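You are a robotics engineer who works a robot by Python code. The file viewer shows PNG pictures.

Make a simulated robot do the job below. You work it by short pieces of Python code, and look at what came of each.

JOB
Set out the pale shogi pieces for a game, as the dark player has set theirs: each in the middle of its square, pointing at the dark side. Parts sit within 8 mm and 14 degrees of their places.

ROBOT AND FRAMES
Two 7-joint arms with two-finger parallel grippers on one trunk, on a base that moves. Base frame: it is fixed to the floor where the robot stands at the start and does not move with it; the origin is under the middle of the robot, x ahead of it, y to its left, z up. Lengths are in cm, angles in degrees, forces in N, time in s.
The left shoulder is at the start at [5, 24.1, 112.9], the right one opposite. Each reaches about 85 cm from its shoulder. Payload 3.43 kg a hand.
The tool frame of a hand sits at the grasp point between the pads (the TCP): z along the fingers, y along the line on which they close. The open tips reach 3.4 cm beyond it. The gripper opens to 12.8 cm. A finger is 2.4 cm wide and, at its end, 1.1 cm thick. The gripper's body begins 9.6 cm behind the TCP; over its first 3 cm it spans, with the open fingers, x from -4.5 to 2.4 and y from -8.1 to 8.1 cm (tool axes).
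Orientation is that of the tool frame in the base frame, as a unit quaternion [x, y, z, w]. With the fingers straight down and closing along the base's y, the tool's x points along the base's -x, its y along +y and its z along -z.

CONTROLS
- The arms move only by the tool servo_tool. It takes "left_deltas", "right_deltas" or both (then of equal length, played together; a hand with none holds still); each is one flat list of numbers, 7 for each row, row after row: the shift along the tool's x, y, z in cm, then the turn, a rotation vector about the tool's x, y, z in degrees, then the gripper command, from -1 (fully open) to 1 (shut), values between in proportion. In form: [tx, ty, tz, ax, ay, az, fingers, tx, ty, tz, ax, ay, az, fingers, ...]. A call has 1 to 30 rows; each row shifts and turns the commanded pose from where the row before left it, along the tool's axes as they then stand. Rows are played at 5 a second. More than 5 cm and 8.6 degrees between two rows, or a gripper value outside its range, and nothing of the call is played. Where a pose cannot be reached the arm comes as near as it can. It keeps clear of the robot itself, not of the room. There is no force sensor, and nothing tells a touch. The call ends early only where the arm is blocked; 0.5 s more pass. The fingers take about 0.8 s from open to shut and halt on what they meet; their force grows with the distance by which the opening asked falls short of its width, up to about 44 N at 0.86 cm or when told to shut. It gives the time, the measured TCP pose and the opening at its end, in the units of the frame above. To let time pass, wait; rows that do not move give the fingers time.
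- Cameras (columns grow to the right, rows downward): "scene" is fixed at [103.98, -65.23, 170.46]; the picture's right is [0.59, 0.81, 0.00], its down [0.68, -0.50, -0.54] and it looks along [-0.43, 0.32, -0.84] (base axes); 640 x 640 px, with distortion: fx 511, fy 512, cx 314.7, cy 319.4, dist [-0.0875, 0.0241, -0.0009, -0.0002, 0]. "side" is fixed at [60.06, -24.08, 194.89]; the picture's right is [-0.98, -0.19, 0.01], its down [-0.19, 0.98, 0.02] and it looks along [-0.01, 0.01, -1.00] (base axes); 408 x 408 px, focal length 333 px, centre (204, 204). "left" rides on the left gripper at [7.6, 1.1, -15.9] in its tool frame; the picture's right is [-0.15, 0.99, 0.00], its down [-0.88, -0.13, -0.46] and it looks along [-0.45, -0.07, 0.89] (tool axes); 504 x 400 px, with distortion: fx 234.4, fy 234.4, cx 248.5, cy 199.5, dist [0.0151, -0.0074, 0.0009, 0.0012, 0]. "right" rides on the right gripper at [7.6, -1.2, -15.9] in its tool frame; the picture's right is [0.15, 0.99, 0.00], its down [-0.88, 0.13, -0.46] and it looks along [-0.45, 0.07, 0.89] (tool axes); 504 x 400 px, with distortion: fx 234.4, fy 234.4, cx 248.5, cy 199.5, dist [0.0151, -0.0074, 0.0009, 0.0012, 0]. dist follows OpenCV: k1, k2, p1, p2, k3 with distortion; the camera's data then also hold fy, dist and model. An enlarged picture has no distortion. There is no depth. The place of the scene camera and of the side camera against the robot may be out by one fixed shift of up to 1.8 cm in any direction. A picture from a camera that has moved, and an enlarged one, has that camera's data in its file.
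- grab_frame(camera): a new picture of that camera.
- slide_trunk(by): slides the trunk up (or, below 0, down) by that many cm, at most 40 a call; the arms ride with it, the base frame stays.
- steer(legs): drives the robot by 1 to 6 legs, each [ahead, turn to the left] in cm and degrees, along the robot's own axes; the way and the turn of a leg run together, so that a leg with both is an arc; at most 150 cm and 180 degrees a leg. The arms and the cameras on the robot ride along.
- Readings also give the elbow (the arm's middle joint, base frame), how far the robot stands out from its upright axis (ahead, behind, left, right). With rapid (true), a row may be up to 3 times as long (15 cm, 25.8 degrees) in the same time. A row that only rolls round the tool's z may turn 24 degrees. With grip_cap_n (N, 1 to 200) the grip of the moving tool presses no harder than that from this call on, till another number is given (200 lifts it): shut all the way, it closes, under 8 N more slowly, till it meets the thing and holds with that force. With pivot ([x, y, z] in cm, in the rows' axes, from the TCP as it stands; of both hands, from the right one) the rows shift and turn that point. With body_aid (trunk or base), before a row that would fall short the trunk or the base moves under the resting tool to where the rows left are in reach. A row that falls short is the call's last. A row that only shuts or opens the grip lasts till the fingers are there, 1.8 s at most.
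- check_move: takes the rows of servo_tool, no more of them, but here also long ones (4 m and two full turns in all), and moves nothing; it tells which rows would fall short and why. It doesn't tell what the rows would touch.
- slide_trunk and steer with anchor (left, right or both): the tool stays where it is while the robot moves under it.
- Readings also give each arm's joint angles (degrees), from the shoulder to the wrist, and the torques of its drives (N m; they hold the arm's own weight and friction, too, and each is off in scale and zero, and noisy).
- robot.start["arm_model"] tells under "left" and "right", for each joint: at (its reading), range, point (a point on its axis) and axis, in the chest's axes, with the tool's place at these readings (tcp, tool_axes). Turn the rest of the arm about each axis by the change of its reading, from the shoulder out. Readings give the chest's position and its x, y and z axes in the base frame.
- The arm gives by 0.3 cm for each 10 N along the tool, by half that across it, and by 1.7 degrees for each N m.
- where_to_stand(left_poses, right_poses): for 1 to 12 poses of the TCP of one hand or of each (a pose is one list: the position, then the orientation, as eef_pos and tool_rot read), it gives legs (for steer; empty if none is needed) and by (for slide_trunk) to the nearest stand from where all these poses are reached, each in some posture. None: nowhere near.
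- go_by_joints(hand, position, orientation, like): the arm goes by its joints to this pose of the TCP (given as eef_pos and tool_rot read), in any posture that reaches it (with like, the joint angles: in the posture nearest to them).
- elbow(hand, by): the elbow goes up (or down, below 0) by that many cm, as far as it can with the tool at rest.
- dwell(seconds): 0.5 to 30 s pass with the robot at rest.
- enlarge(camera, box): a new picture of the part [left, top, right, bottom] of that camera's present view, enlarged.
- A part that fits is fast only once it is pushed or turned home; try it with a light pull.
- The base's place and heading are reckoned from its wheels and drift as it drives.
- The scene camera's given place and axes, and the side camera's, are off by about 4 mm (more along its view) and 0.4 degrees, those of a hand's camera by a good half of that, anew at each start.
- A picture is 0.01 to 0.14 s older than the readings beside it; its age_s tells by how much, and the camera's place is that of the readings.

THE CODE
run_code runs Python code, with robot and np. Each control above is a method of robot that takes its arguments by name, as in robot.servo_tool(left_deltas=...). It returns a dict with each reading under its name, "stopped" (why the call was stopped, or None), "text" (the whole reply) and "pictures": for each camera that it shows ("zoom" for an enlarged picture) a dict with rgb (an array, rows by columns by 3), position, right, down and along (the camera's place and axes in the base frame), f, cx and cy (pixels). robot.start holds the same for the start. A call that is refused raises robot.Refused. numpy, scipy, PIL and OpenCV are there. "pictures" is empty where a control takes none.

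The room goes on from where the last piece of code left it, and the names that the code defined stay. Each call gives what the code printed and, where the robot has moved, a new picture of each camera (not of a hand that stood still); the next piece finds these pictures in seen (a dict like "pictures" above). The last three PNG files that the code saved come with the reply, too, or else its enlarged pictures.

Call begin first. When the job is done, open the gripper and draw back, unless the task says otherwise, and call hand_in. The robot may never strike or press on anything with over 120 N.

Request:
begin()

```text
The code runs in /workdir/runs/start0.
clock: 0.0
left_eef_pos: [49.94, 9.67, 100.89]
left_tool_rot: [0.001, 1.0, 0.0, 0.0]
left_finger_gap: 12.8
left_joint angles: [94.7, 21.9, -75.6, 82.3, -87.7, 106.6, -118.7]
left_joint torques: [15.86, -0.28, 5.58, -1.22, 0.08, -0.01, 0.03]
left_elbow: [34.34, 34.18, 115.9]
right_eef_pos: [24.04, -57.18, 104.77]
right_tool_rot: [0.0, 1.0, 0.0, 0.0]
right_finger_gap: 12.81
right_joint angles: [52.4, 118.7, -41.1, 102.9, 110.3, -100.0, -6.5]
right_joint torques: [1.47, 8.07, 5.9, -1.74, -0.01, -0.02, -0.01]
right_elbow: [-4.96, -51.98, 122.65]
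trunk travel left (down, up): [-30.0, 10.1]
robot x, y, heading: [-0.03, 0.0, 0.1]
stands out: [54.5, 28.0, 40.7, 65.2]
chest position: [0.01, -0.1, 112.71]
chest axes: [[1.0, 0.0, 0.0], [0.0, 1.0, 0.0], [0.0, 0.0, 1.0]]
at 0 s; pictures: scene, right, left, side
```

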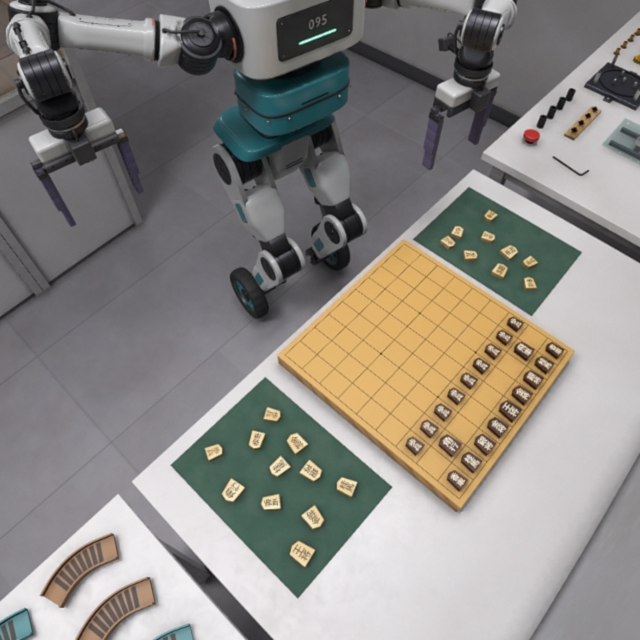

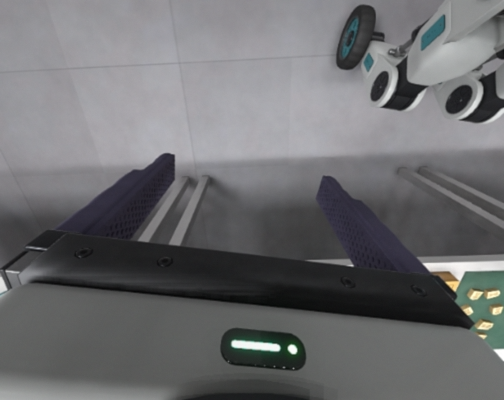

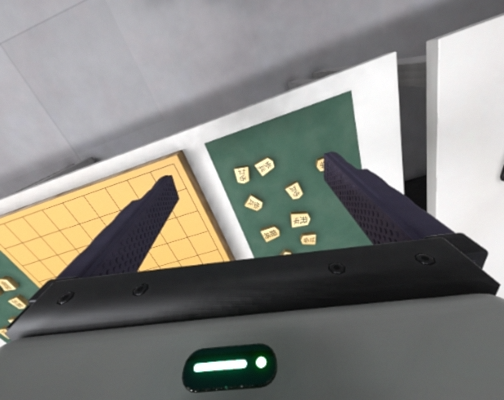

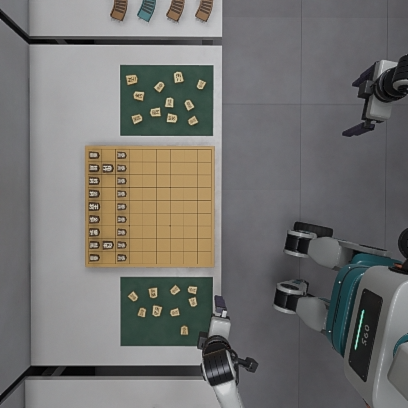

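```python
from PIL import Image
import cv2, json
print(robot.start.keys())
for k,v in robot.start['pictures'].items():
    print(k,{a:b for a,b in v.items() if a!='rgb'})
print(robot.start['arm_model'])
Z={}
for n,box in dict(board=[76,138,222,276],mr=[116,52,216,148],ml=[116,265,216,360]).items():
    r=robot.enlarge(camera='side',box=box)
    z=r['pictures']['zoom']; Z[n]=z
    print(n,z['rgb'].shape,{a:b for a,b in z.items() if a!='rgb'})
    Image.fromarray(z['rgb']).save(n+'.png')
```

```text
dict_keys(['stopped', 'text', 'clock', 'left_eef_pos', 'left_tool_rot', 'left_finger_gap', 'left_joint angles', 'left_joint torques', 'left_elbow', 'right_eef_pos', 'right_tool_rot', 'right_finger_gap', 'right_joint angles', 'right_joint torques', 'right_elbow', 'trunk travel left (down, up)', 'robot x, y, heading', 'stands out', 'chest position', 'chest axes', 'pictures', 'arm_model'])
scene {'position': array([103.98, -65.23, 170.46]), 'right': array([0.5924, 0.8057, 0.    ]), 'down': array([ 0.6799, -0.4999, -0.5365]), 'along': array([-0.4322,  0.3178, -0.8439]), 'f': 511.0, 'cx': 314.7, 'cy': 319.4, 'fy': 512.0, 'dist': array([-0.0875,  0.0241, -0.0009, -0.0002,  0.    ]), 'model': 'radial', 'age_s': 0.098}
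right {'position': array([ 16.36, -58.05, 120.69]), 'right': array([-0.1457,  0.9893,  0.0024]), 'down': array([0.8807, 0.1285, 0.4561]), 'along': array([ 0.4509,  0.0686, -0.89  ]), 'f': 234.4, 'cx': 248.5, 'cy': 199.5, 'fy': 234.4, 'dist': array([ 0.0151, -0.0074,  0.0009,  0.0012,  0.    ]), 'model': 'radial', 'age_s': 0.089}
left {'position': array([ 42.31,  10.82, 116.65]), 'right': array([ 0.1449,  0.9894, -0.0015]), 'down': array([ 0.8805, -0.1282,  0.4565]), 'along': array([ 0.4514, -0.0675, -0.8898]), 'f': 234.4, 'cx': 248.5, 'cy': 199.5, 'fy': 234.4, 'dist': array([ 0.0151, -0.0074,  0.0009,  0.0012,  0.    ]), 'model': 'radial', 'age_s': 0.093}
side {'position': array([ 60.06, -24.08, 194.89]), 'right': array([-0.9819, -0.1896,  0.0062]), 'down': array([-0.1894,  0.9818,  0.0152]), 'along': array([-0.009 ,  0.0137, -0.9999]), 'f': 333.4, 'cx': 204.0, 'cy': 204.0, 'age_s': 0.106}
{'left': {'at': [94.68, 21.95, -75.57, 82.34, -87.73, 106.59, -118.69], 'range': [[-66.0, 170.0], [-23.0, 147.0], [-147.0, 147.0], [2.0, 144.0], [-164.0, 164.0], [-115.0, 115.0], [-172.0, 172.0]], 'point': [[5.0, 17.68, 0.0], [5.0, 24.12, 0.0], [13.6, 27.59, 0.7], [34.34, 33.9, 2.9], [40.5, 26.82, 5.72], [49.9, 9.67, 11.54], [49.9, 9.67, 6.04]], 'axis': [[0.0, -1.0, 0.0], [-0.0815, 0.0, 0.9967], [-0.9245, -0.3737, -0.0756], [0.1718, -0.2312, -0.9576], [-0.4606, 0.8404, -0.2855], [0.877, 0.4806, -0.0001], [0.0001, 0.0001, 1.0]], 'slides': [False, False, False, False, False, False, False], 'tcp': [49.9, 9.67, -12.06], 'tool_axes': [[-1.0, -0.0005, 0.0001], [-0.0005, 1.0, -0.0001], [-0.0001, -0.0001, -1.0]]}, 'right': {'at': [52.41, 118.72, -41.07, 102.93, 110.28, -100.02, -6.49], 'range': [[-66.0, 170.0], [-23.0, 147.0], [-147.0, 147.0], [2.0, 144.0], [-164.0, 164.0], [-115.0, 115.0], [-172.0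, 172.0]], 'point': [[5.0, -17.67, 0.0], [5.0, -24.11, 0.0], [1.46, -32.27, 2.73], [-4.97, -51.93, 9.58], [4.09, -54.85, 11.93], [24.05, -57.13, 15.48], [24.05, -57.13, 9.98]], 'axis': [[0.0, -1.0, 0.0], [-0.6099, 0.0, -0.7924], [-0.3808, -0.877, 0.2931], [-0.1232, 0.3622, 0.9239], [0.9784, -0.1115, 0.1741], [-0.1131, -0.9936, -0.0007], [0.0002, 0.0007, -1.0]], 'slides': [False, False, False, False, False, False, False], 'tcp': [24.05, -57.11, -8.12], 'tool_axes': [[-1.0, 0.0001, -0.0002], [0.0001, 1.0, 0.0007], [0.0002, 0.0007, -1.0]]}}
board (408, 408, 3) {'position': array([ 60.06, -24.08, 194.89]), 'right': array([-0.9819, -0.1896,  0.0062]), 'down': array([-0.1894,  0.9818,  0.0152]), 'along': array([-0.009 ,  0.0137, -0.9999]), 'f': 931.6, 'cx': 357.7, 'cy': 195.6, 'age_s': 0.106}
mr (408, 408, 3) {'position': array([ 60.06, -24.08, 194.89]), 'right': array([-0.9819, -0.1896,  0.0062]), 'down': array([-0.1894,  0.9818,  0.0152]), 'along': array([-0.009 ,  0.0137, -0.9999]), 'f': 1360.1, 'cx': 359.0, 'cy': 628.3, 'age_s': 0.106}
ml (408, 408, 3) {'position': array([ 60.06, -24.08, 194.89]), 'right': array([-0.9819, -0.1896,  0.0062]), 'down': array([-0.1894,  0.9818,  0.0152]), 'along': array([-0.009 ,  0.0137, -0.9999]), 'f': 1360.1, 'cx': 359.0, 'cy': -238.7, 'age_s': 0.106}
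at 0 s; pictures: board.png, mr.png, ml.png
```

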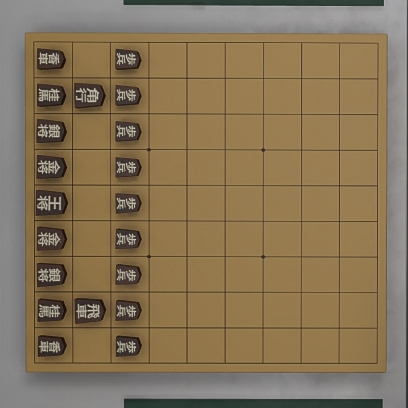

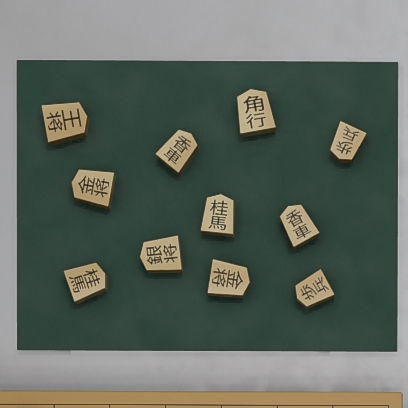

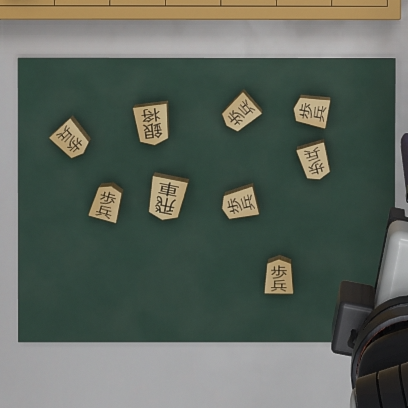

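```python
from scipy.spatial.transform import Rotation as Rot
from scipy.optimize import least_squares
np.set_printoptions(precision=2,suppress=True,linewidth=150)
def cam_K(c): return np.array([[c['f'],0,c['cx']],[0,c.get('fy',c['f']),c['cy']],[0,0,1.]])
def cam_R(c): return np.array([c['right'],c['down'],c['along']],float)
def ray(c,uv):
    uv=np.array(uv,float).reshape(-1,1,2)
    n=cv2.undistortPoints(uv,cam_K(c),np.array(c.get('dist',np.zeros(5)),float)).reshape(-1,2)
    d=np.c_[n,np.ones(len(n))]@cam_R(c)
    return d/np.linalg.norm(d,axis=1,keepdims=True)
def onz(c,uv,z):
    d=ray(c,uv); p=np.array(c['position'],float)
    return p+d*((z-p[2])/d[:,2])[:,None]
def proj(c,P):
    P=np.array(P,float).reshape(-1,3)
    q=(P-c['position'])@cam_R(c).T
    uv,_=cv2.projectPoints(q,np.zeros(3),np.zeros(3),cam_K(c),np.array(c.get('dist',np.zeros(5)),float))
    return uv.reshape(-1,2)
def tri(obs):
    A=np.zeros((3,3));b=np.zeros(3)
    for c,uv in obs:
        d=ray(c,uv)[0];M=np.eye(3)-np.outer(d,d);A+=M;b+=M@c['position']
    p=np.linalg.solve(A,b)
    return p,[float(np.linalg.norm(np.cross(p-c['position'],ray(c,uv)[0]))) for c,uv in obs]
S=robot.start['pictures']
for a,b in [((405,239),(386,372)),((279,355),(386,33)),((459,505),(25,33)),((574,350),(25,372))]:
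    print('board',tri([(S['scene'],a),(Z['board'],b)]))
for a,b in [((171,465),(398,62)),((298,597),(17,60)),((392,487),(17,350)),((266,378),(397,351))]:
    print('matR',tri([(S['scene'],a),(Z['mr'],b)]))
for a,b in [((414,239),(395,58)),((531,316),(18,58)),((581,253),(18,342))]:
    print('matL',tri([(S['scene'],a),(Z['ml'],b)]))
print(tri([(S['scene'],(132,481)),(S['side'],(222,45))]))
for n,box in dict(s1=[165,370,400,605],s2=[400,300,590,520],s3=[200,100,400,330]).items():
    r=robot.enlarge(camera='scene',box=box)
    z=r['pictures']['zoom']; Z[n]=z
    Image.fromarray(z['rgb']).save(n+'.png')
```

```text
board (array([51.85, -1.33, 79.97]), [0.5633007542422124, 0.5633007542422188])
board (array([ 59.78, -42.37,  79.96]), [0.5851308249243319, 0.5851308249243323])
board (array([102.85, -34.09,  80.86]), [0.32369254166183326, 0.32369254166186046])
board (array([95.27,  6.67, 80.75]), [0.3214694306499035, 0.32146943064989736])
matR (array([ 65.29, -70.97,  75.95]), [0.5298031376644365, 0.5298031376644413])
matR (array([ 97.59, -64.59,  76.71]), [0.5297453590502296, 0.5297453590502271])
matR (array([ 92.99, -40.22,  76.54]), [0.44327666473242283, 0.44327666473243743])
matR (array([ 60.66, -46.43,  75.82]), [0.5344097988082048, 0.534409798808207])
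matL (array([51.39,  2.69, 76.86]), [0.5191436468020723, 0.5191436468020705])
matL (array([83.49,  8.7 , 76.99]), [0.37132635459693064, 0.37132635459690694])
matL (array([78.84, 33.13, 76.87]), [0.3017426511981668, 0.30174265119815896])
(array([ 63.71, -78.43,  76.01]), [0.5732148484667533, 0.5732148484667241])
at 0 s; pictures: s1.png, s2.png, s3.png
```

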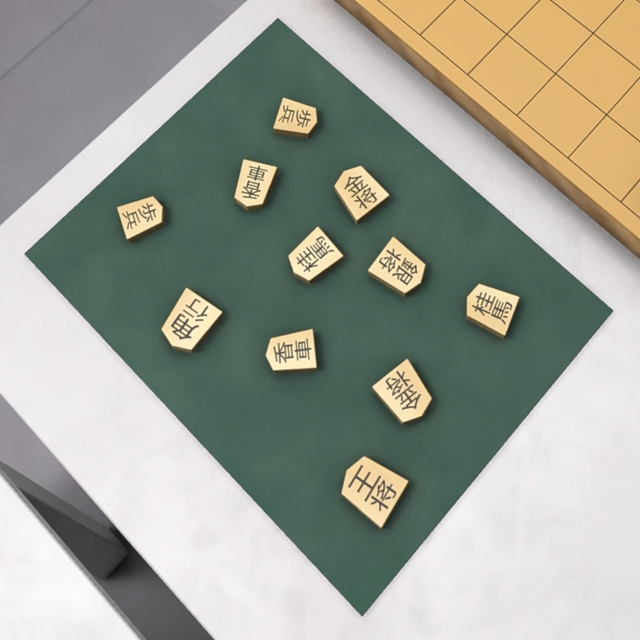

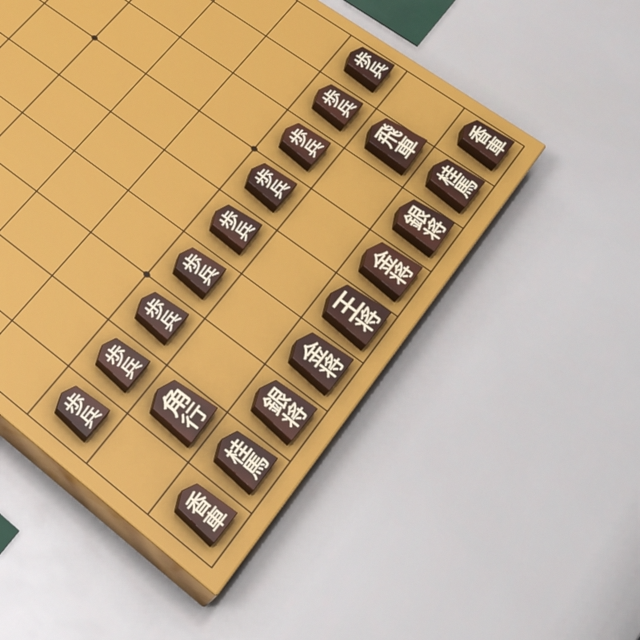

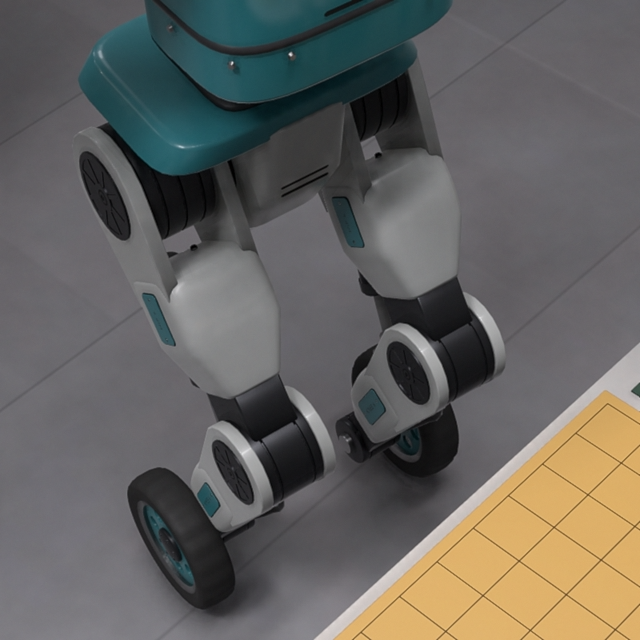

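```python
th=np.radians(10.8); ex=np.array([np.cos(th),np.sin(th),0]); ey=np.array([-np.sin(th),np.cos(th),0])
C0=np.array([77.4,-17.8,0])
def tf(p): p=np.array(p).reshape(-1,3)-C0; return np.c_[p@ex,p@ey,p[:,2]]
print('robot',tf([0,0,0]))
print('legs',tf(onz(S['right'],[(185,178),(207,178),(400,170),(422,170)],0)))
print('legsL',tf(onz(S['left'],[(95,158),(292,85),(322,72)],0)))
print('cab',tf(onz(S['scene'],[(140,222),(45,288),(0,318)],0)))
print('wall',tf(onz(S['scene'],[(360,55),(430,90)],0)))
print('tables',tf(onz(S['scene'],[(132,481),(474,170),(119,494),(482,155)],76.5)))
for n,cam,box in [('a','right',[100,100,504,330]),('b','left',[0,0,504,300]),('c','side',[220,160,408,408])]:
    r=robot.enlarge(camera=cam,box=box)
    Image.fromarray(r['pictures']['zoom']['rgb']).save(n+'.png')
```

```text
robot [[-72.69  31.99   0.  ]]
legs [[-20.55 -64.88   0.  ]
 [-20.03 -52.76   0.  ]
 [-20.11  52.16   0.  ]
 [-19.59  63.94   0.  ]]
legsL [[-20.92 -51.51   0.  ]
 [-20.55  52.02   0.  ]
 [-21.18  65.57   0.  ]]
cab [[-150.63   12.1     0.  ]
 [-150.42  -38.08    0.  ]
 [-151.14  -59.22    0.  ]]
wall [[-165.67  185.97    0.  ]
 [-113.38  185.55    0.  ]]
tables [[-24.11 -56.59  76.5 ]
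 [-24.34  57.02  76.5 ]
 [-23.93 -59.72  76.5 ]
 [-26.1   63.92  76.5 ]]
at 0 s; pictures: a.png, b.png, c.png
```

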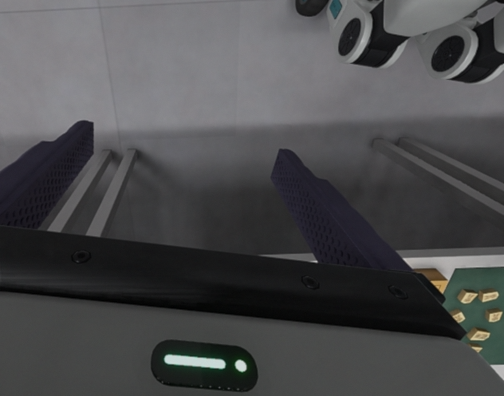

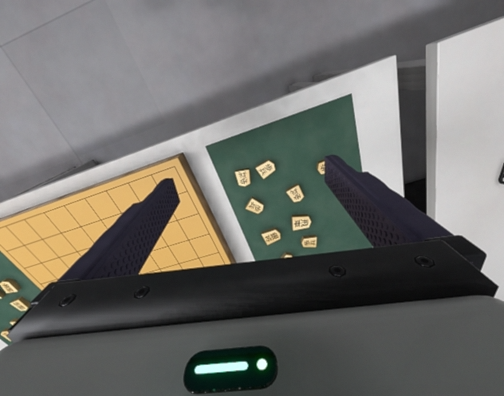

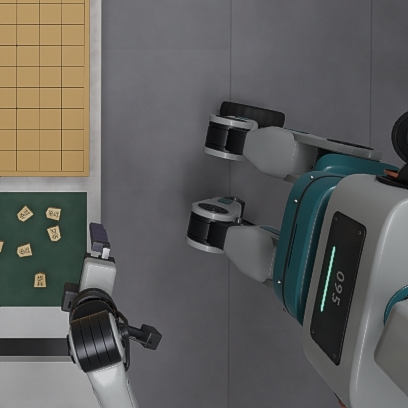

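```python
r=robot.steer(legs=[[0,-60.7],[33.7,0],[0,71.4]])
print(r['text'])
x,y,h=r['robot x, y, heading']; print(tf([x,y,0]),h)
```

```text
clock: 8.1
left_eef_pos: [62.19, -12.38, 100.76]
left_tool_rot: [-0.079, 0.997, 0.001, 0.001]
left_finger_gap: 12.8
left_joint angles: [94.6, 22.1, -75.5, 82.5, -87.7, 106.6, -118.7]
left_joint torques: [16.3, -0.67, 5.54, -1.66, 0.03, 0.07, 0.0]
left_elbow: [43.31, 9.25, 116.04]
right_eef_pos: [47.3, -82.54, 104.8]
right_tool_rot: [-0.078, 0.997, -0.001, 0.001]
right_finger_gap: 12.81
right_joint angles: [52.4, 118.7, -41.0, 102.9, 110.3, -100.0, -6.5]
right_joint torques: [0.76, 7.54, 6.11, -2.18, -0.03, -0.09, 0.0]
right_elbow: [17.78, -81.8, 122.51]
trunk travel left (down, up): [-30.0, 10.1]
robot x, y, heading: [14.63, -29.51, 9.2]
stands out: [54.5, 28.0, 40.8, 65.2]
chest position: [14.59, -29.83, 112.95]
chest axes: [[0.9876, 0.1567, 0.0], [-0.1567, 0.9876, 0.0001], [0.0001, -0.0001, 1.0]]
[[-63.85   0.26   0.  ]] 9.2
at 8 s; pictures: scene, right, left, side
```

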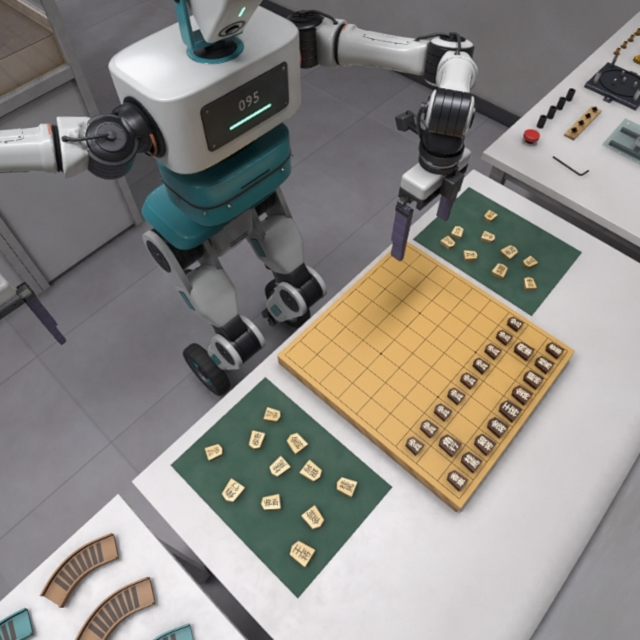

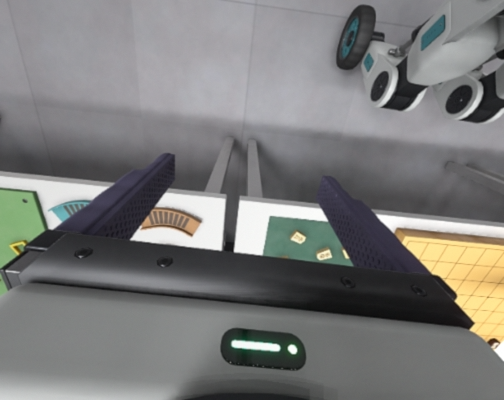

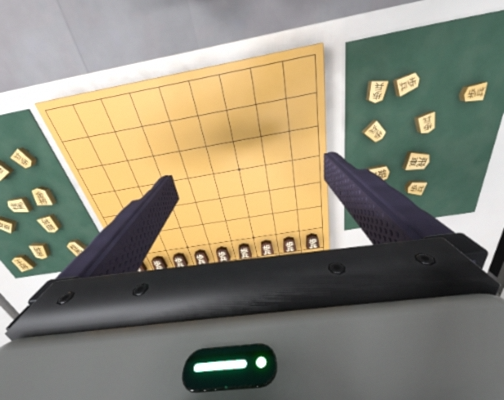

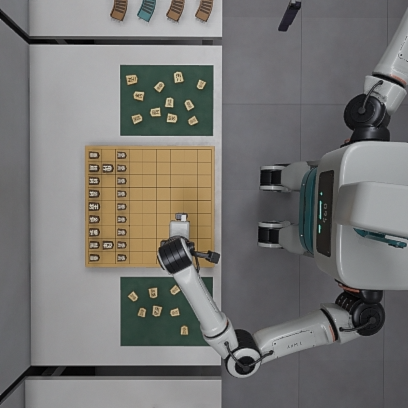

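```python
r=robot.steer(legs=[[15,1.0]])
print(r['text'])
x,y,h=r['robot x, y, heading']; print(tf([x,y,0]),h)
last=r
```

```text
clock: 9.7
left_eef_pos: [77.06, -9.09, 100.71]
left_tool_rot: [-0.087, 0.996, -0.001, -0.001]
left_finger_gap: 12.8
left_joint angles: [94.6, 22.0, -75.6, 82.5, -87.7, 106.6, -118.7]
left_joint torques: [16.22, 0.15, 5.62, -1.44, 0.08, 0.0, 0.0]
left_elbow: [57.38, 11.82, 115.45]
right_eef_pos: [63.19, -79.27, 104.77]
right_tool_rot: [-0.087, 0.996, 0.001, 0.0]
right_finger_gap: 12.81
right_joint angles: [52.4, 118.7, -41.0, 102.9, 110.3, -100.0, -6.5]
right_joint torques: [1.66, 8.17, 5.97, -1.78, -0.02, -0.06, -0.02]
right_elbow: [33.44, -79.33, 122.55]
trunk travel left (down, up): [-30.0, 10.1]
robot x, y, heading: [29.57, -27.63, 10.0]
stands out: [54.5, 28.0, 40.8, 65.2]
chest position: [29.64, -27.41, 112.9]
chest axes: [[0.9849, 0.1733, -0.0005], [-0.1733, 0.9849, 0.0], [0.0005, 0.0001, 1.0]]
[[-48.82  -0.69   0.  ]] 10.0
at 10 s; pictures: scene, right, left, side
```

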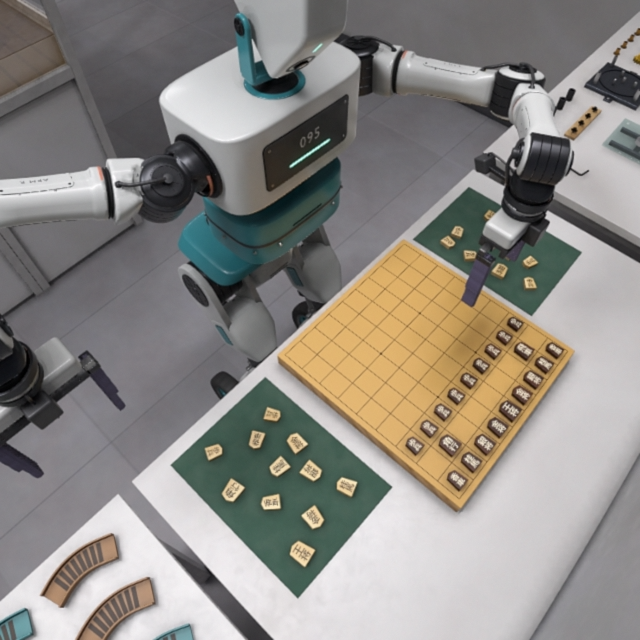

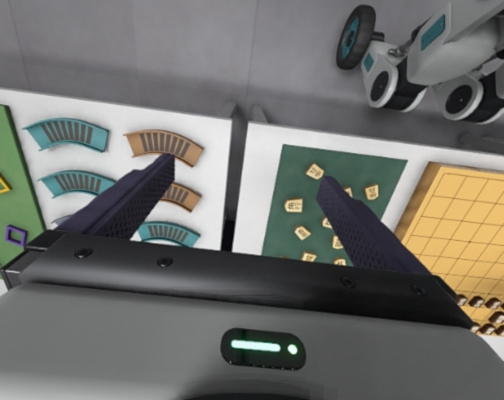

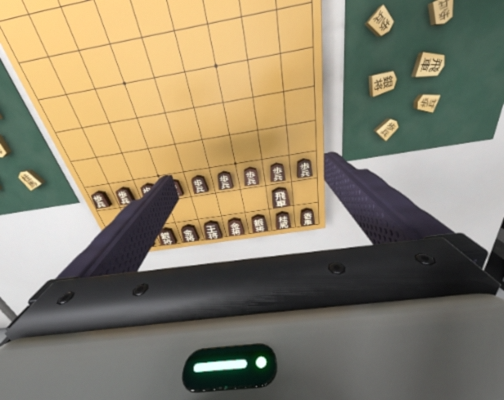

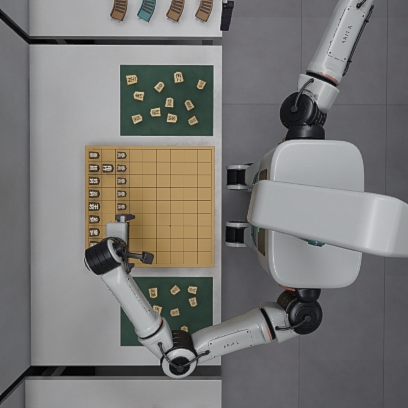

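```python
D=np.diag([-1.,1,-1])
def Rz(a): return Rot.from_euler('z',a,degrees=True).as_matrix()
def Rdown(yawT): return Rz(yawT+np.degrees(th))@D
def W(X,Y,z): return C0+X*ex+Y*ey+np.array([0,0,z])
def pose(h,r=None):
    r=r or last
    return np.array(r[h+'_eef_pos'],float),Rot.from_quat(r[h+'_tool_rot']).as_matrix()
G={'left':-1.,'right':-1.}
def gcmd(gap): return float(np.clip(1-2*gap/12.8,-1,1))
def seg(p0,R0,p1,R1,g,step=4.0,ang=8.0,n=None,rotvec=None):
    rv=Rot.from_matrix(R0.T@R1).as_rotvec(degrees=True) if rotvec is None else np.array(rotvec,float)
    if n is None: n=int(max(1,np.ceil(np.linalg.norm(p1-p0)/step),np.ceil(np.linalg.norm(rv)/ang)))
    rows=[];R=R0.copy();dR=Rot.from_rotvec(rv/n,degrees=True).as_matrix()
    for i in range(n):
        rows.append(list(R.T@((p1-p0)/n))+list(rv/n)+[g]); R=R@dR
    return rows
def play(h,rows,**k):
    global last
    for i in range(0,len(rows),30):
        last=robot.servo_tool(**{h+'_deltas':[float(v) for r_ in rows[i:i+30] for v in r_]},**k)
        G[h]=rows[min(i+29,len(rows)-1)][6]
        if last['stopped']: print('STOPPED',last['stopped']); raise RuntimeError(last['text'])
    return last
def move(h,p,R,g=None,step=4.0,ang=8.0,rotvec=None,verbose=False,**k):
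    p0,R0=pose(h); g=G[h] if g is None else g
    r=play(h,seg(p0,R0,np.array(p,float),R,g,step,ang,rotvec=rotvec),**k)
    p1,R1=pose(h)
    e=p1-p; ea=Rot.from_matrix(R1@R.T).as_rotvec(degrees=True)
    if verbose or np.linalg.norm(e)>0.5: print(h,'err',e,ea,'q',r[h+'_joint angles'])
    return r
def check(h,p,R,rotvec=None):
    p0,R0=pose(h)
    rows=seg(p0,R0,np.array(p,float),R,G[h],step=8,ang=15,rotvec=rotvec)
    return robot.check_move(**{h+'_deltas':[float(v) for r_ in rows for v in r_]})['text']
print(check('left',W(-8,12,100),Rdown(0)))
print(check('right',W(-8,-36,98),Rdown(0)))
r=move('left',W(-8,12,100),Rdown(0),verbose=True); print(r['text']); print(r['pictures'].keys())
r=move('right',W(-8,-36,98),Rdown(0),verbose=True); print(r['text'])
```

```text
every row is in reach
every row is in reach
left err [-0.   -0.1   0.12] [ 0.02 -0.23 -0.25] q [98.4, 36.0, -79.9, 109.1, -78.7, 101.8, -104.6]
clock: 10.8
left_eef_pos: [67.29, -7.61, 100.12]
left_tool_rot: [-0.092, 0.996, 0.0, 0.002]
left_finger_gap: 12.8
left_joint angles: [98.4, 36.0, -79.9, 109.1, -78.7, 101.8, -104.6]
left_joint torques: [12.71, -0.83, 5.42, -2.12, 0.14, 0.09, 0.0]
left_elbow: [53.16, 18.16, 116.92]
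right_eef_pos: [63.23, -79.28, 104.77]
right_tool_rot: [-0.087, 0.996, 0.001, 0.0]
right_finger_gap: 12.81
right_joint angles: [52.4, 118.7, -41.2, 102.9, 110.3, -100.0, -6.5]
right_joint torques: [1.39, 8.15, 5.93, -1.63, -0.04, 0.04, 0.02]
right_elbow: [33.8, -79.16, 122.53]
left joints allow a turn about the tool's z of: [70.0, -280.0]
trunk travel left (down, up): [-30.0, 10.1]
robot x, y, heading: [30.02, -27.33, 10.0]
stands out: [45.0, 28.0, 47.0, 65.2]
chest position: [29.61, -27.22, 112.98]
chest axes: [[0.9849, 0.1732, -0.0002], [-0.1732, 0.9849, 0.0001], [0.0002, -0.0001, 1.0]]
dict_keys([])
right err [ 0.12 -0.17 -0.07] [-0.01  0.11  0.11] q [-28.7, 125.4, 26.5, 108.5, 117.6, -74.6, 30.7]
clock: 13.3
left_eef_pos: [67.31, -7.52, 100.06]
left_tool_rot: [-0.096, 0.995, 0.0, 0.002]
left_finger_gap: 12.8
left_joint angles: [98.3, 36.1, -80.0, 109.3, -78.8, 101.7, -104.1]
left_joint torques: [12.69, 0.2, 5.51, -2.34, 0.08, -0.04, 0.03]
left_elbow: [52.85, 18.02, 117.38]
right_eef_pos: [76.41, -54.83, 97.93]
right_tool_rot: [-0.095, 0.995, 0.0, -0.001]
right_finger_gap: 12.81
right_joint angles: [-28.7, 125.4, 26.5, 108.5, 117.6, -74.6, 30.7]
right_joint torques: [9.42, 6.9, 5.43, -2.57, 0.1, -0.09, -0.03]
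right_elbow: [53.28, -73.27, 128.8]
right joints allow a turn about the tool's z of: [150.0, -210.0]
trunk travel left (down, up): [-30.0, 10.1]
robot x, y, heading: [30.01, -27.33, 10.0]
stands out: [46.0, 28.0, 47.0, 56.3]
chest position: [29.73, -27.33, 113.11]
chest axes: [[0.9849, 0.1733, 0.0], [-0.1733, 0.9849, 0.0001], [0.0, -0.0001, 1.0]]
at 13 s; pictures: scene, right, left, side
```

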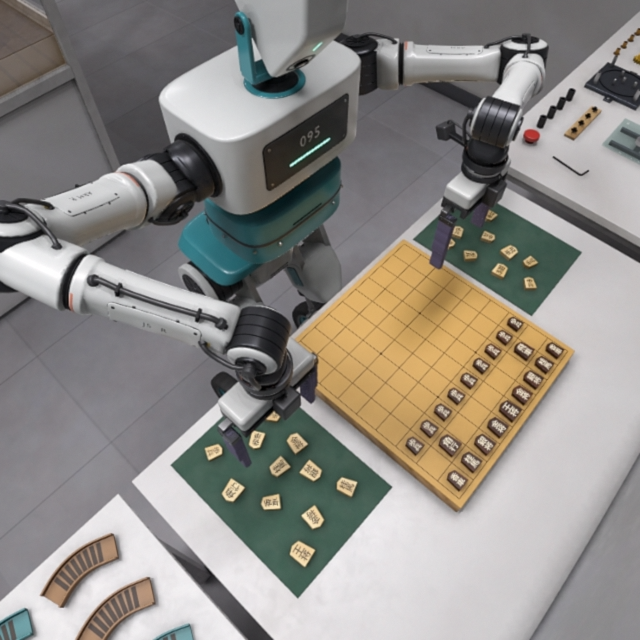

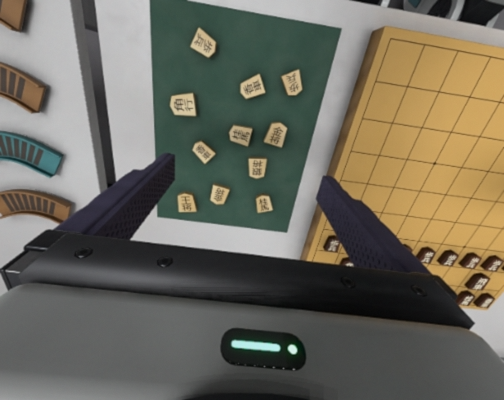

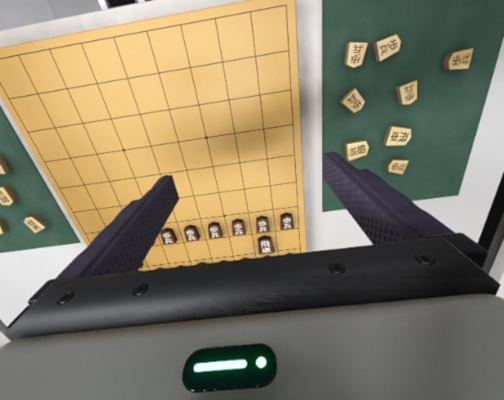

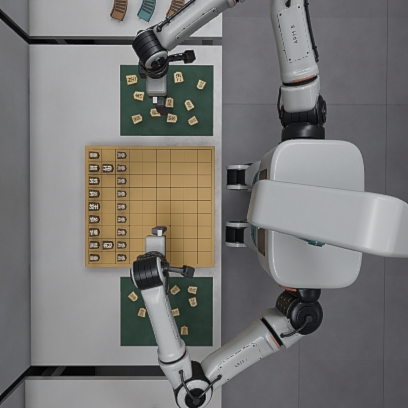

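```python
def yawof(R):
    M=R@D; return np.degrees(np.arctan2(M[1,0],M[0,0])-th)
YAW={'left':0.,'right':0.}   # unwrapped yaw in table frame
def curyaw(h):
    y=yawof(pose(h)[1]); return y+360*np.round((YAW[h]-y)/360)
def goto(h,p,yaw,g=None,step=4.0,ang=8.0,verbose=False,**k):
    global last
    p0,R0=pose(h); y0=curyaw(h); p=np.array(p,float); g=G[h] if g is None else g
    n=int(max(1,np.ceil(np.linalg.norm(p-p0)/step),np.ceil(abs(yaw-y0)/ang)))
    rows=[];Rp=R0
    for i in range(1,n+1):
        Rn=Rdown(y0+(yaw-y0)*i/n)
        rows.append(list(Rp.T@((p-p0)/n))+list(Rot.from_matrix(Rp.T@Rn).as_rotvec(degrees=True))+[g]); Rp=Rn
    play(h,rows,**k); YAW[h]=yaw
    p1,R1=pose(h); e=p1-p; ea=Rot.from_matrix(R1@Rp.T).as_rotvec(degrees=True)
    if verbose or np.linalg.norm(e)>0.5 or np.linalg.norm(ea)>2: print(h,'err',e,ea,'q',last[h+'_joint angles'])
    if np.linalg.norm(e)>1.5 or np.linalg.norm(ea)>5: raise RuntimeError(last['text'])
    return last
def snap(h):
    global last
    r=robot.grab_frame(camera=h); c=r['pictures'][h]
    if h+'_eef_pos' in r: last=r
    c['hand']=h
    if h in G: c['tp'],c['tR']=pose(h)
    return c
CAL=[]
CAL.append(snap('left'));CAL.append(snap('right'))
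print(robot.grab_frame(camera='left')['text'])
for X,Y,z,yaw in [(-8,8,90,0),(-10,8,90,90),(-10,0,96,90),(-10,8,90,180),(-10,16,88,90)]:
    goto('left',W(X,Y,z),yaw,verbose=True); CAL.append(snap('left'))
goto('left',W(-6,36,96),90,verbose=True); CAL.append(snap('left'))
Image.fromarray(np.vstack([np.hstack([c['rgb'] for c in CAL[2:5]]),np.hstack([c['rgb'] for c in CAL[5:8]])])).save('a.png')
```

```text
taken
left err [-0.05 -0.1   0.21] [ 0.22  0.14 -0.36] q [88.4, 29.9, -87.0, 109.1, -90.6, 92.8, -100.4]
left err [ 0.18 -0.04 -0.17] [-0.22 -0.26  0.23] q [89.5, 31.3, -88.3, 113.5, -89.9, 91.3, -6.8]
left err [-0.21  0.13 -0.14] [0.22 0.26 0.23] q [95.6, 15.9, -83.7, 102.5, -82.8, 96.8, -1.7]
left err [ 0.21 -0.06  0.02] [ 0.1   0.12 -0.13] q [90.6, 30.9, -89.8, 113.0, -89.2, 90.3, 82.7]
left err [-0.01 -0.   -0.1 ] [-0.48 -0.05 -0.25] q [88.3, 46.5, -91.3, 119.4, -92.1, 87.9, -16.5]
left err [-0.04  0.09  0.2 ] [ 0.07  0.09 -0.09] q [94.7, 70.7, -83.6, 106.1, -85.5, 100.0, -53.5]
at 26 s; pictures: scene, left, side, a.png
```

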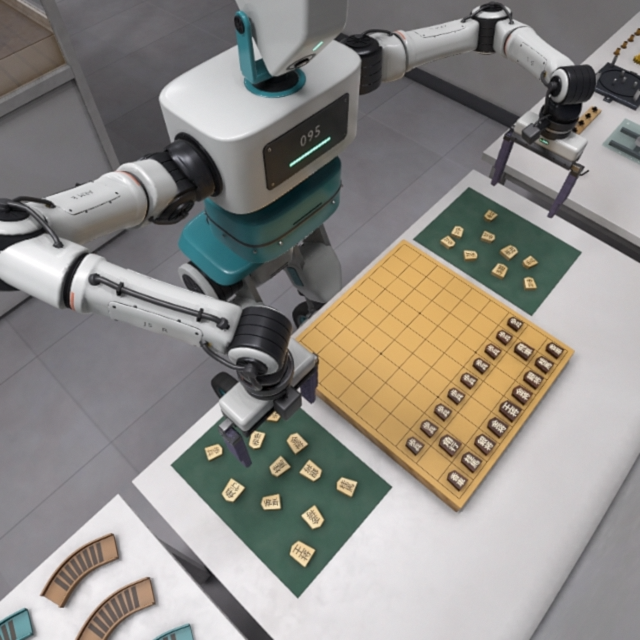

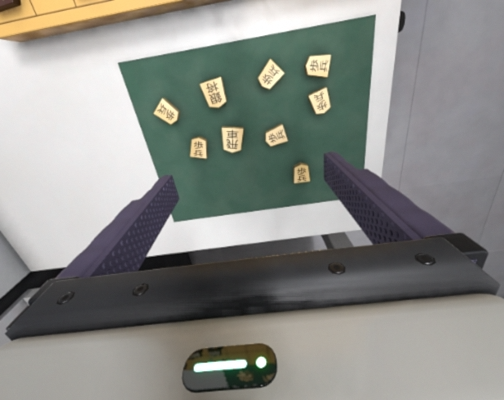

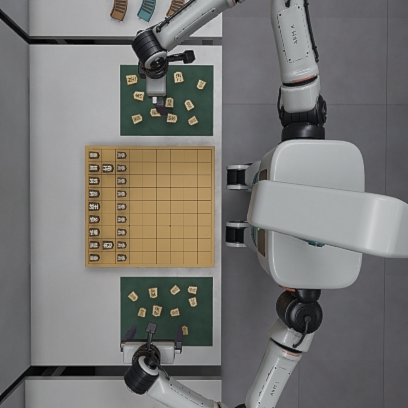

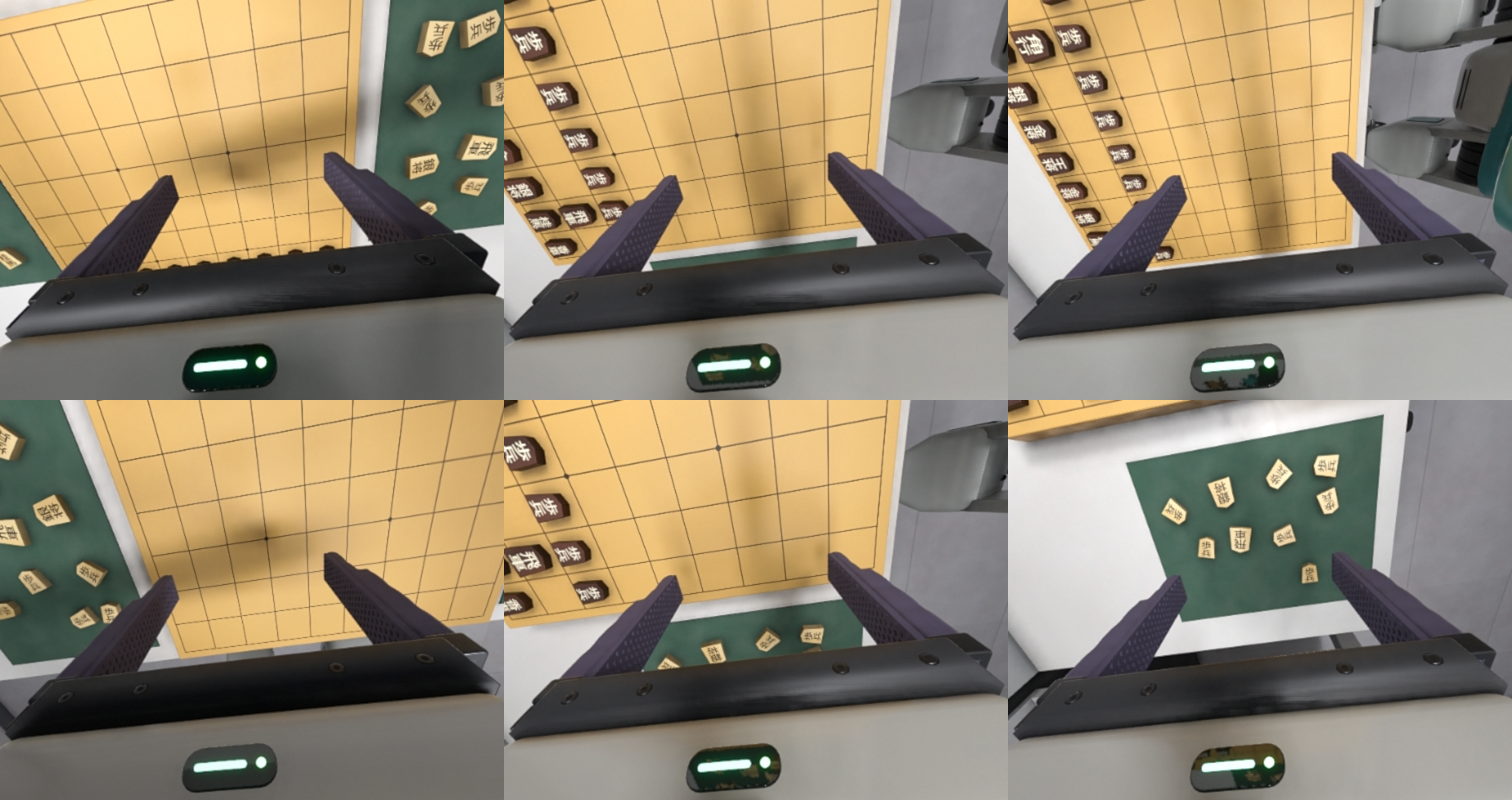

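```python
for X,Y,z,yaw in [(-8,-8,98,0),(-8,-8,90,0),(-10,-8,90,-90),(-10,0,96,-90),(-10,-12,88,-90),(-10,-8,90,90),(-10,-14,90,150)]:
    goto('right',W(X,Y,z),yaw,verbose=True); CAL.append(snap('right'))
goto('right',W(-6,-36,96),0,verbose=True); CAL.append(snap('right'))
def gridpts(B):
    cx,cy,z,a,px,py=B
    I,J=np.meshgrid(np.arange(10)-4.5,np.arange(10)-4.5,indexing='ij')
    P=np.c_[I.ravel()*px,J.ravel()*py,np.zeros(100)]@Rz(a).T+[cx,cy,z]
    return P
B=np.array([77.4,-17.8,80.2,10.8,4.7,4.39])
def overlay(c,P,col=(255,0,0)):
    im=c['rgb'].copy()
    q=(P-c['position'])@cam_R(c).T; ok=(q[:,2]>1)&(np.hypot(q[:,0],q[:,1])<1.5*q[:,2])
    for u,v in proj(c,P)[ok]: cv2.circle(im,(int(round(u)),int(round(v))),2,col,-1)
    return im
def mosaic(ims,n=3,name='a.png'):
    ims=list(ims)
    while len(ims)%n: ims.append(np.zeros_like(ims[0]))
    Image.fromarray(np.vstack([np.hstack(ims[i:i+n]) for i in range(0,len(ims),n)])).save(name)
mosaic([overlay(c,gridpts(B)) for c in CAL[0:6]],3,'a.png')
mosaic([overlay(c,gridpts(B)) for c in CAL[9:15]],3,'b.png')
```

```text
right err [ 0.67 -4.29  0.14] [ 0.02 -0.23 -0.02] q [-66.3, 146.9, 78.3, 108.4, 109.1, -85.4, 71.9]
Traceback (most recent call last):
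  File "code8", line 3, in <module>
    goto('right',W(X,Y,z),yaw,verbose=True); CAL.append(snap('right'))
    ~~~~^^^^^^^^^^^^^^^^^^^^^^^^^^^^^^^^^^^
  File "code7", line 18, in goto
    if np.linalg.norm(e)>1.5 or np.linalg.norm(ea)>5: raise RuntimeError(last['text'])
                                                      ^^^^^^^^^^^^^^^^^^^^^^^^^^^^^^^^
RuntimeError: clock: 27.6
left_eef_pos: [64.68, 16.52, 96.21]
left_tool_rot: [0.769, -0.639, -0.003, -0.002]
left_finger_gap: 12.8
left_joint angles: [98.4, 70.7, -87.5, 106.1, -84.6, 99.4, -53.4]
left_joint torques: [10.37, -1.17, 5.72, -1.7, 0.05, -0.01, -0.01]
left_elbow: [37.36, 27.8, 114.71]
right_eef_pos: [71.71, -31.45, 98.14]
right_tool_rot: [-0.094, 0.996, 0.0, 0.002]
right_finger_gap: 12.81
right_joint angles: [-66.3, 146.9, 78.3, 108.4, 109.1, -85.4, 71.9]
right_joint torques: [13.22, -0.21, 5.75, -1.85, -0.03, 0.06, 0.02]
right_elbow: [65.88, -60.9, 123.61]
right hand out of reach, approached as far as the arm can: row 7 (row 7: joint 1, 2 at its end (1 is at the shoulder); short by 1.0 cm and 0.0 degrees)
right joints allow a turn about the tool's z of: [100.0, -240.0]
trunk travel left (down, up): [-30.0, 10.1]
robot x, y, heading: [30.01, -27.33, 10.0]
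stands out: [50.2, 28.0, 58.9, 45.6]
chest position: [29.71, -27.34, 112.89]
chest axes: [[0.9849, 0.1732, 0.0002], [-0.1732, 0.9849, 0.0], [-0.0002, 0.0, 1.0]]
at 28 s; pictures: scene, right, side
```

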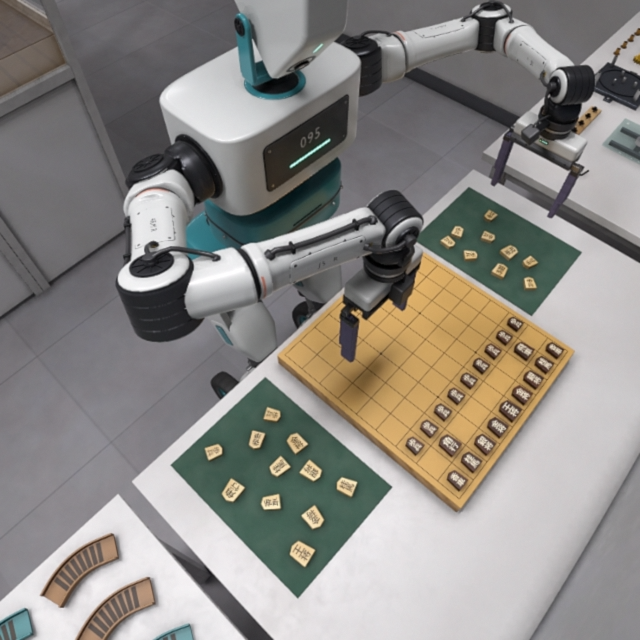

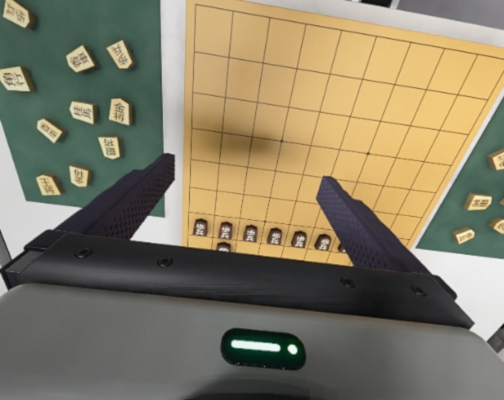

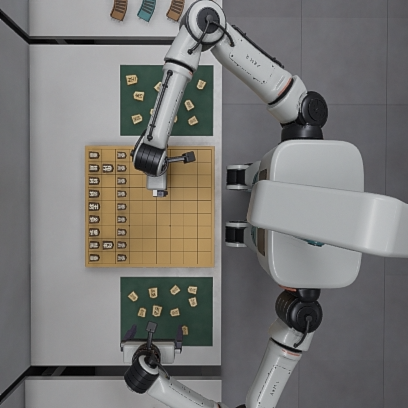

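```python
AM=robot.start['arm_model']
def fk(h,q,r=None):
    r=r or last
    m=AM[h]; T=np.eye(4); pts=[]
    for i in range(7):
        a=np.array(m['axis'][i]);a=a/np.linalg.norm(a);p=np.array(m['point'][i])
        pts.append((T@np.r_[p,1])[:3])
        R=Rot.from_rotvec(a*(q[i]-m['at'][i]),degrees=True).as_matrix()
        M=np.eye(4);M[:3,:3]=R;M[:3,3]=p-R@p;T=T@M
    Rc=np.array(r['chest axes']).T;pc=np.array(r['chest position'])
    return Rc@(T@np.r_[m['tcp'],1])[:3]+pc,Rc@T[:3,:3]@np.array(m['tool_axes']).T,np.array(pts)@Rc.T+pc
def ik(h,p,R,q0):
    q0=np.array(q0,float); rg=np.array(AM[h]['range'])
    def f(q):
        a,b,_=fk(h,q); return np.r_[a-p,Rot.from_matrix(b@R.T).as_rotvec(degrees=True),0.002*(q-q0)]
    s=least_squares(f,np.clip(q0,rg[:,0]+1,rg[:,1]-1),bounds=(rg[:,0],rg[:,1])); return s.x,np.linalg.norm(s.fun[:6])
print(fk('right',last['right_joint angles'])[0],last['right_eef_pos'])
goto('right',W(-15,-50,104),0,verbose=True)
q0=np.array(last['right_joint angles'])
q1,e=ik('right',W(-15,-50,104),Rdown(0),[100,85,-85,110,100,-80,20]);print(q1,e)
for t in np.linspace(0,1,9):
    a,b,pts=fk('right',q0+(q1-q0)*t);print(tf(a),b[:,2],tf(pts[3]))
```

```text
[ 71.88 -31.48  98.09] [71.71, -31.45, 98.14]
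right err [ 0.05 -0.16 -0.32] [ 0.47 -0.07  0.11] q [-30.7, 92.8, 55.9, 102.0, 98.6, -113.8, 15.0]
[ 10.98 115.12  -4.57 102.36 115.64 -91.56   8.43] 0.0031533465995742813
[[-14.92 -50.12 103.78]] [ 0.    0.01 -1.  ] [[-41.84 -55.4  114.91]]
[[-14.06 -49.   103.74]] [-0.    0.01 -1.  ] [[-41.28 -55.23 116.26]]
[[-13.48 -48.19 103.72]] [-0.01  0.   -1.  ] [[-40.98 -55.01 117.69]]
[[-13.17 -47.7  103.72]] [-0.01 -0.   -1.  ] [[-40.96 -54.73 119.17]]
[[-13.1  -47.55 103.74]] [-0.01 -0.01 -1.  ] [[-41.21 -54.4  120.65]]
[[-13.26 -47.72 103.78]] [-0.02 -0.01 -1.  ] [[-41.74 -54.02 122.11]]
[[-13.63 -48.21 103.84]] [-0.01 -0.01 -1.  ] [[-42.54 -53.6  123.5 ]]
[[-14.21 -48.98 103.91]] [-0.01 -0.01 -1.  ] [[-43.6  -53.13 124.78]]
[[-15. -50. 104.]] [ 0.  0. -1.] [[-44.91 -52.61 125.92]]
at 30 s; pictures: scene, right, side
```

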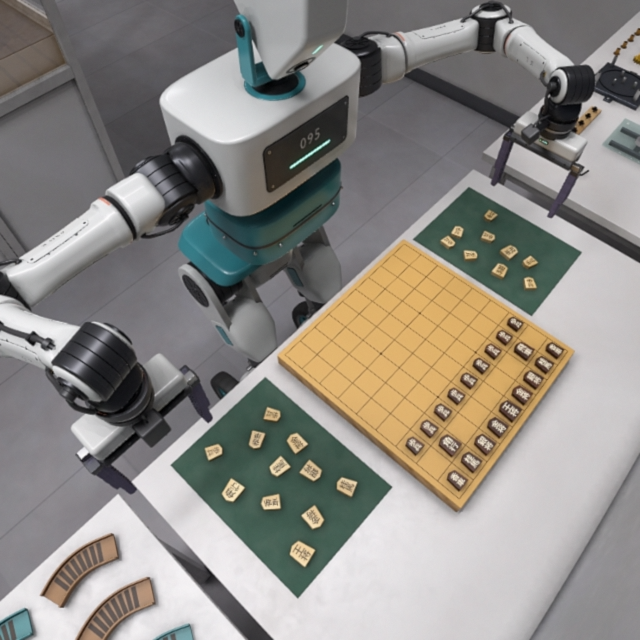

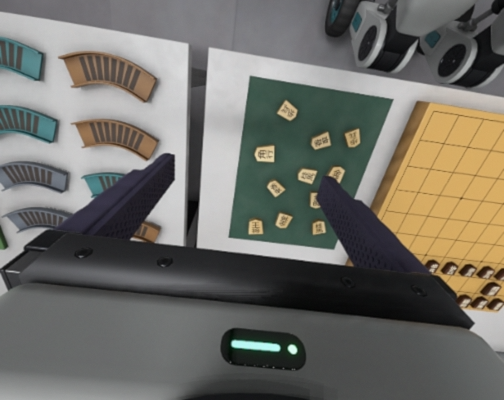

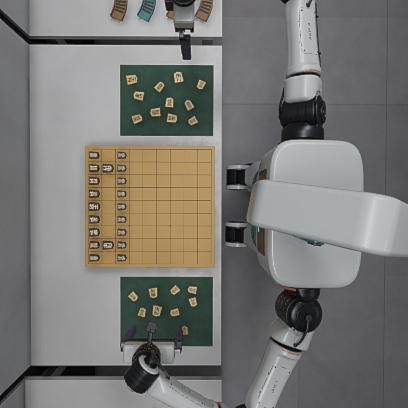

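```python
pt=W(-10,-36,101)
qq=np.array([97,70,-80,108,98,-103,35.])
a,b,_=fk('right',qq);print(tf(a),b[:,2],yawof(b))
def ik2(h,p,R,q0,w=0.02):
    q0=np.array(q0,float); rg=np.array(AM[h]['range'])
    def f(q):
        a,b,_=fk(h,q); return np.r_[a-p,Rot.from_matrix(b@R.T).as_rotvec(degrees=True),w*(q[0]-q0[0])]
    s=least_squares(f,q0,bounds=(rg[:,0],rg[:,1])); return s.x,np.linalg.norm(s.fun[:6])
q1,e=ik2('right',pt,Rdown(0),qq);print(q1,e)
ok=True
for t in np.linspace(0,1,9):
    a,b,pts=fk('right',q0+(q1-q0)*t);print(tf(a),b[:,2],tf(pts[3])); ok&=a[2]>92
if ok and e<0.1 and q1[1]<88:
    last=robot.go_by_joints(hand='right',position=list(pt),orientation=list(Rot.from_matrix(Rdown(0)).as_quat()),like=list(q1)); print(last['text'])
```

```text
[[ -7.64 -36.08  99.04]] [ 0.02  0.03 -1.  ] 3.4681295916691033
[  97.     70.82  -75.69  111.18  100.1  -108.56   41.48] 1.9301864704709698e-14
[[-14.92 -50.12 103.78]] [ 0.    0.01 -1.  ] [[-41.84 -55.4  114.91]]
[[-15.49 -49.9  102.45]] [-0.    0.05 -1.  ] [[-42.6  -55.51 113.63]]
[[-15.42 -48.8  101.  ]] [-0.01  0.09 -1.  ] [[-42.57 -55.51 112.13]]
[[-14.75 -46.91  99.76]] [-0.02  0.13 -0.99] [[-41.72 -55.4  110.76]]
[[-13.68 -44.45  98.98]] [-0.03  0.16 -0.99] [[-40.17 -55.18 109.86]]
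[[-12.46 -41.74  98.77]] [-0.04  0.16 -0.99] [[-38.14 -54.84 109.7 ]]
[[-11.35 -39.18  99.11]] [-0.04  0.14 -0.99] [[-35.94 -54.4  110.45]]
[[-10.51 -37.15  99.88]] [-0.03  0.08 -1.  ] [[-33.95 -53.88 112.16]]
[[-10. -36. 101.]] [-0. -0. -1.] [[-32.53 -53.29 114.72]]
clock: 35.0
left_eef_pos: [64.69, 16.52, 96.22]
left_tool_rot: [0.769, -0.639, -0.003, -0.002]
left_finger_gap: 12.8
left_joint angles: [96.1, 70.8, -85.8, 106.4, -85.4, 99.2, -53.4]
left_joint torques: [9.53, -1.38, 5.66, -1.61, 0.0, -0.06, 0.04]
left_elbow: [37.31, 27.44, 114.68]
right_eef_pos: [74.37, -55.03, 101.01]
right_tool_rot: [-0.094, 0.996, 0.001, -0.001]
right_finger_gap: 12.81
right_joint angles: [91.1, 70.4, -70.0, 111.4, 98.5, -109.4, 41.8]
right_joint torques: [9.07, 0.04, 5.93, -0.34, -0.03, 0.06, -0.03]
right_elbow: [55.63, -76.22, 114.42]
trunk travel left (down, up): [-30.0, 10.1]
robot x, y, heading: [30.01, -27.33, 10.0]
stands out: [50.2, 28.0, 59.0, 59.3]
chest position: [29.57, -27.37, 113.5]
chest axes: [[0.9849, 0.1733, 0.0002], [-0.1733, 0.9849, 0.0], [-0.0002, 0.0, 1.0]]
at 35 s; pictures: scene, right, side
```

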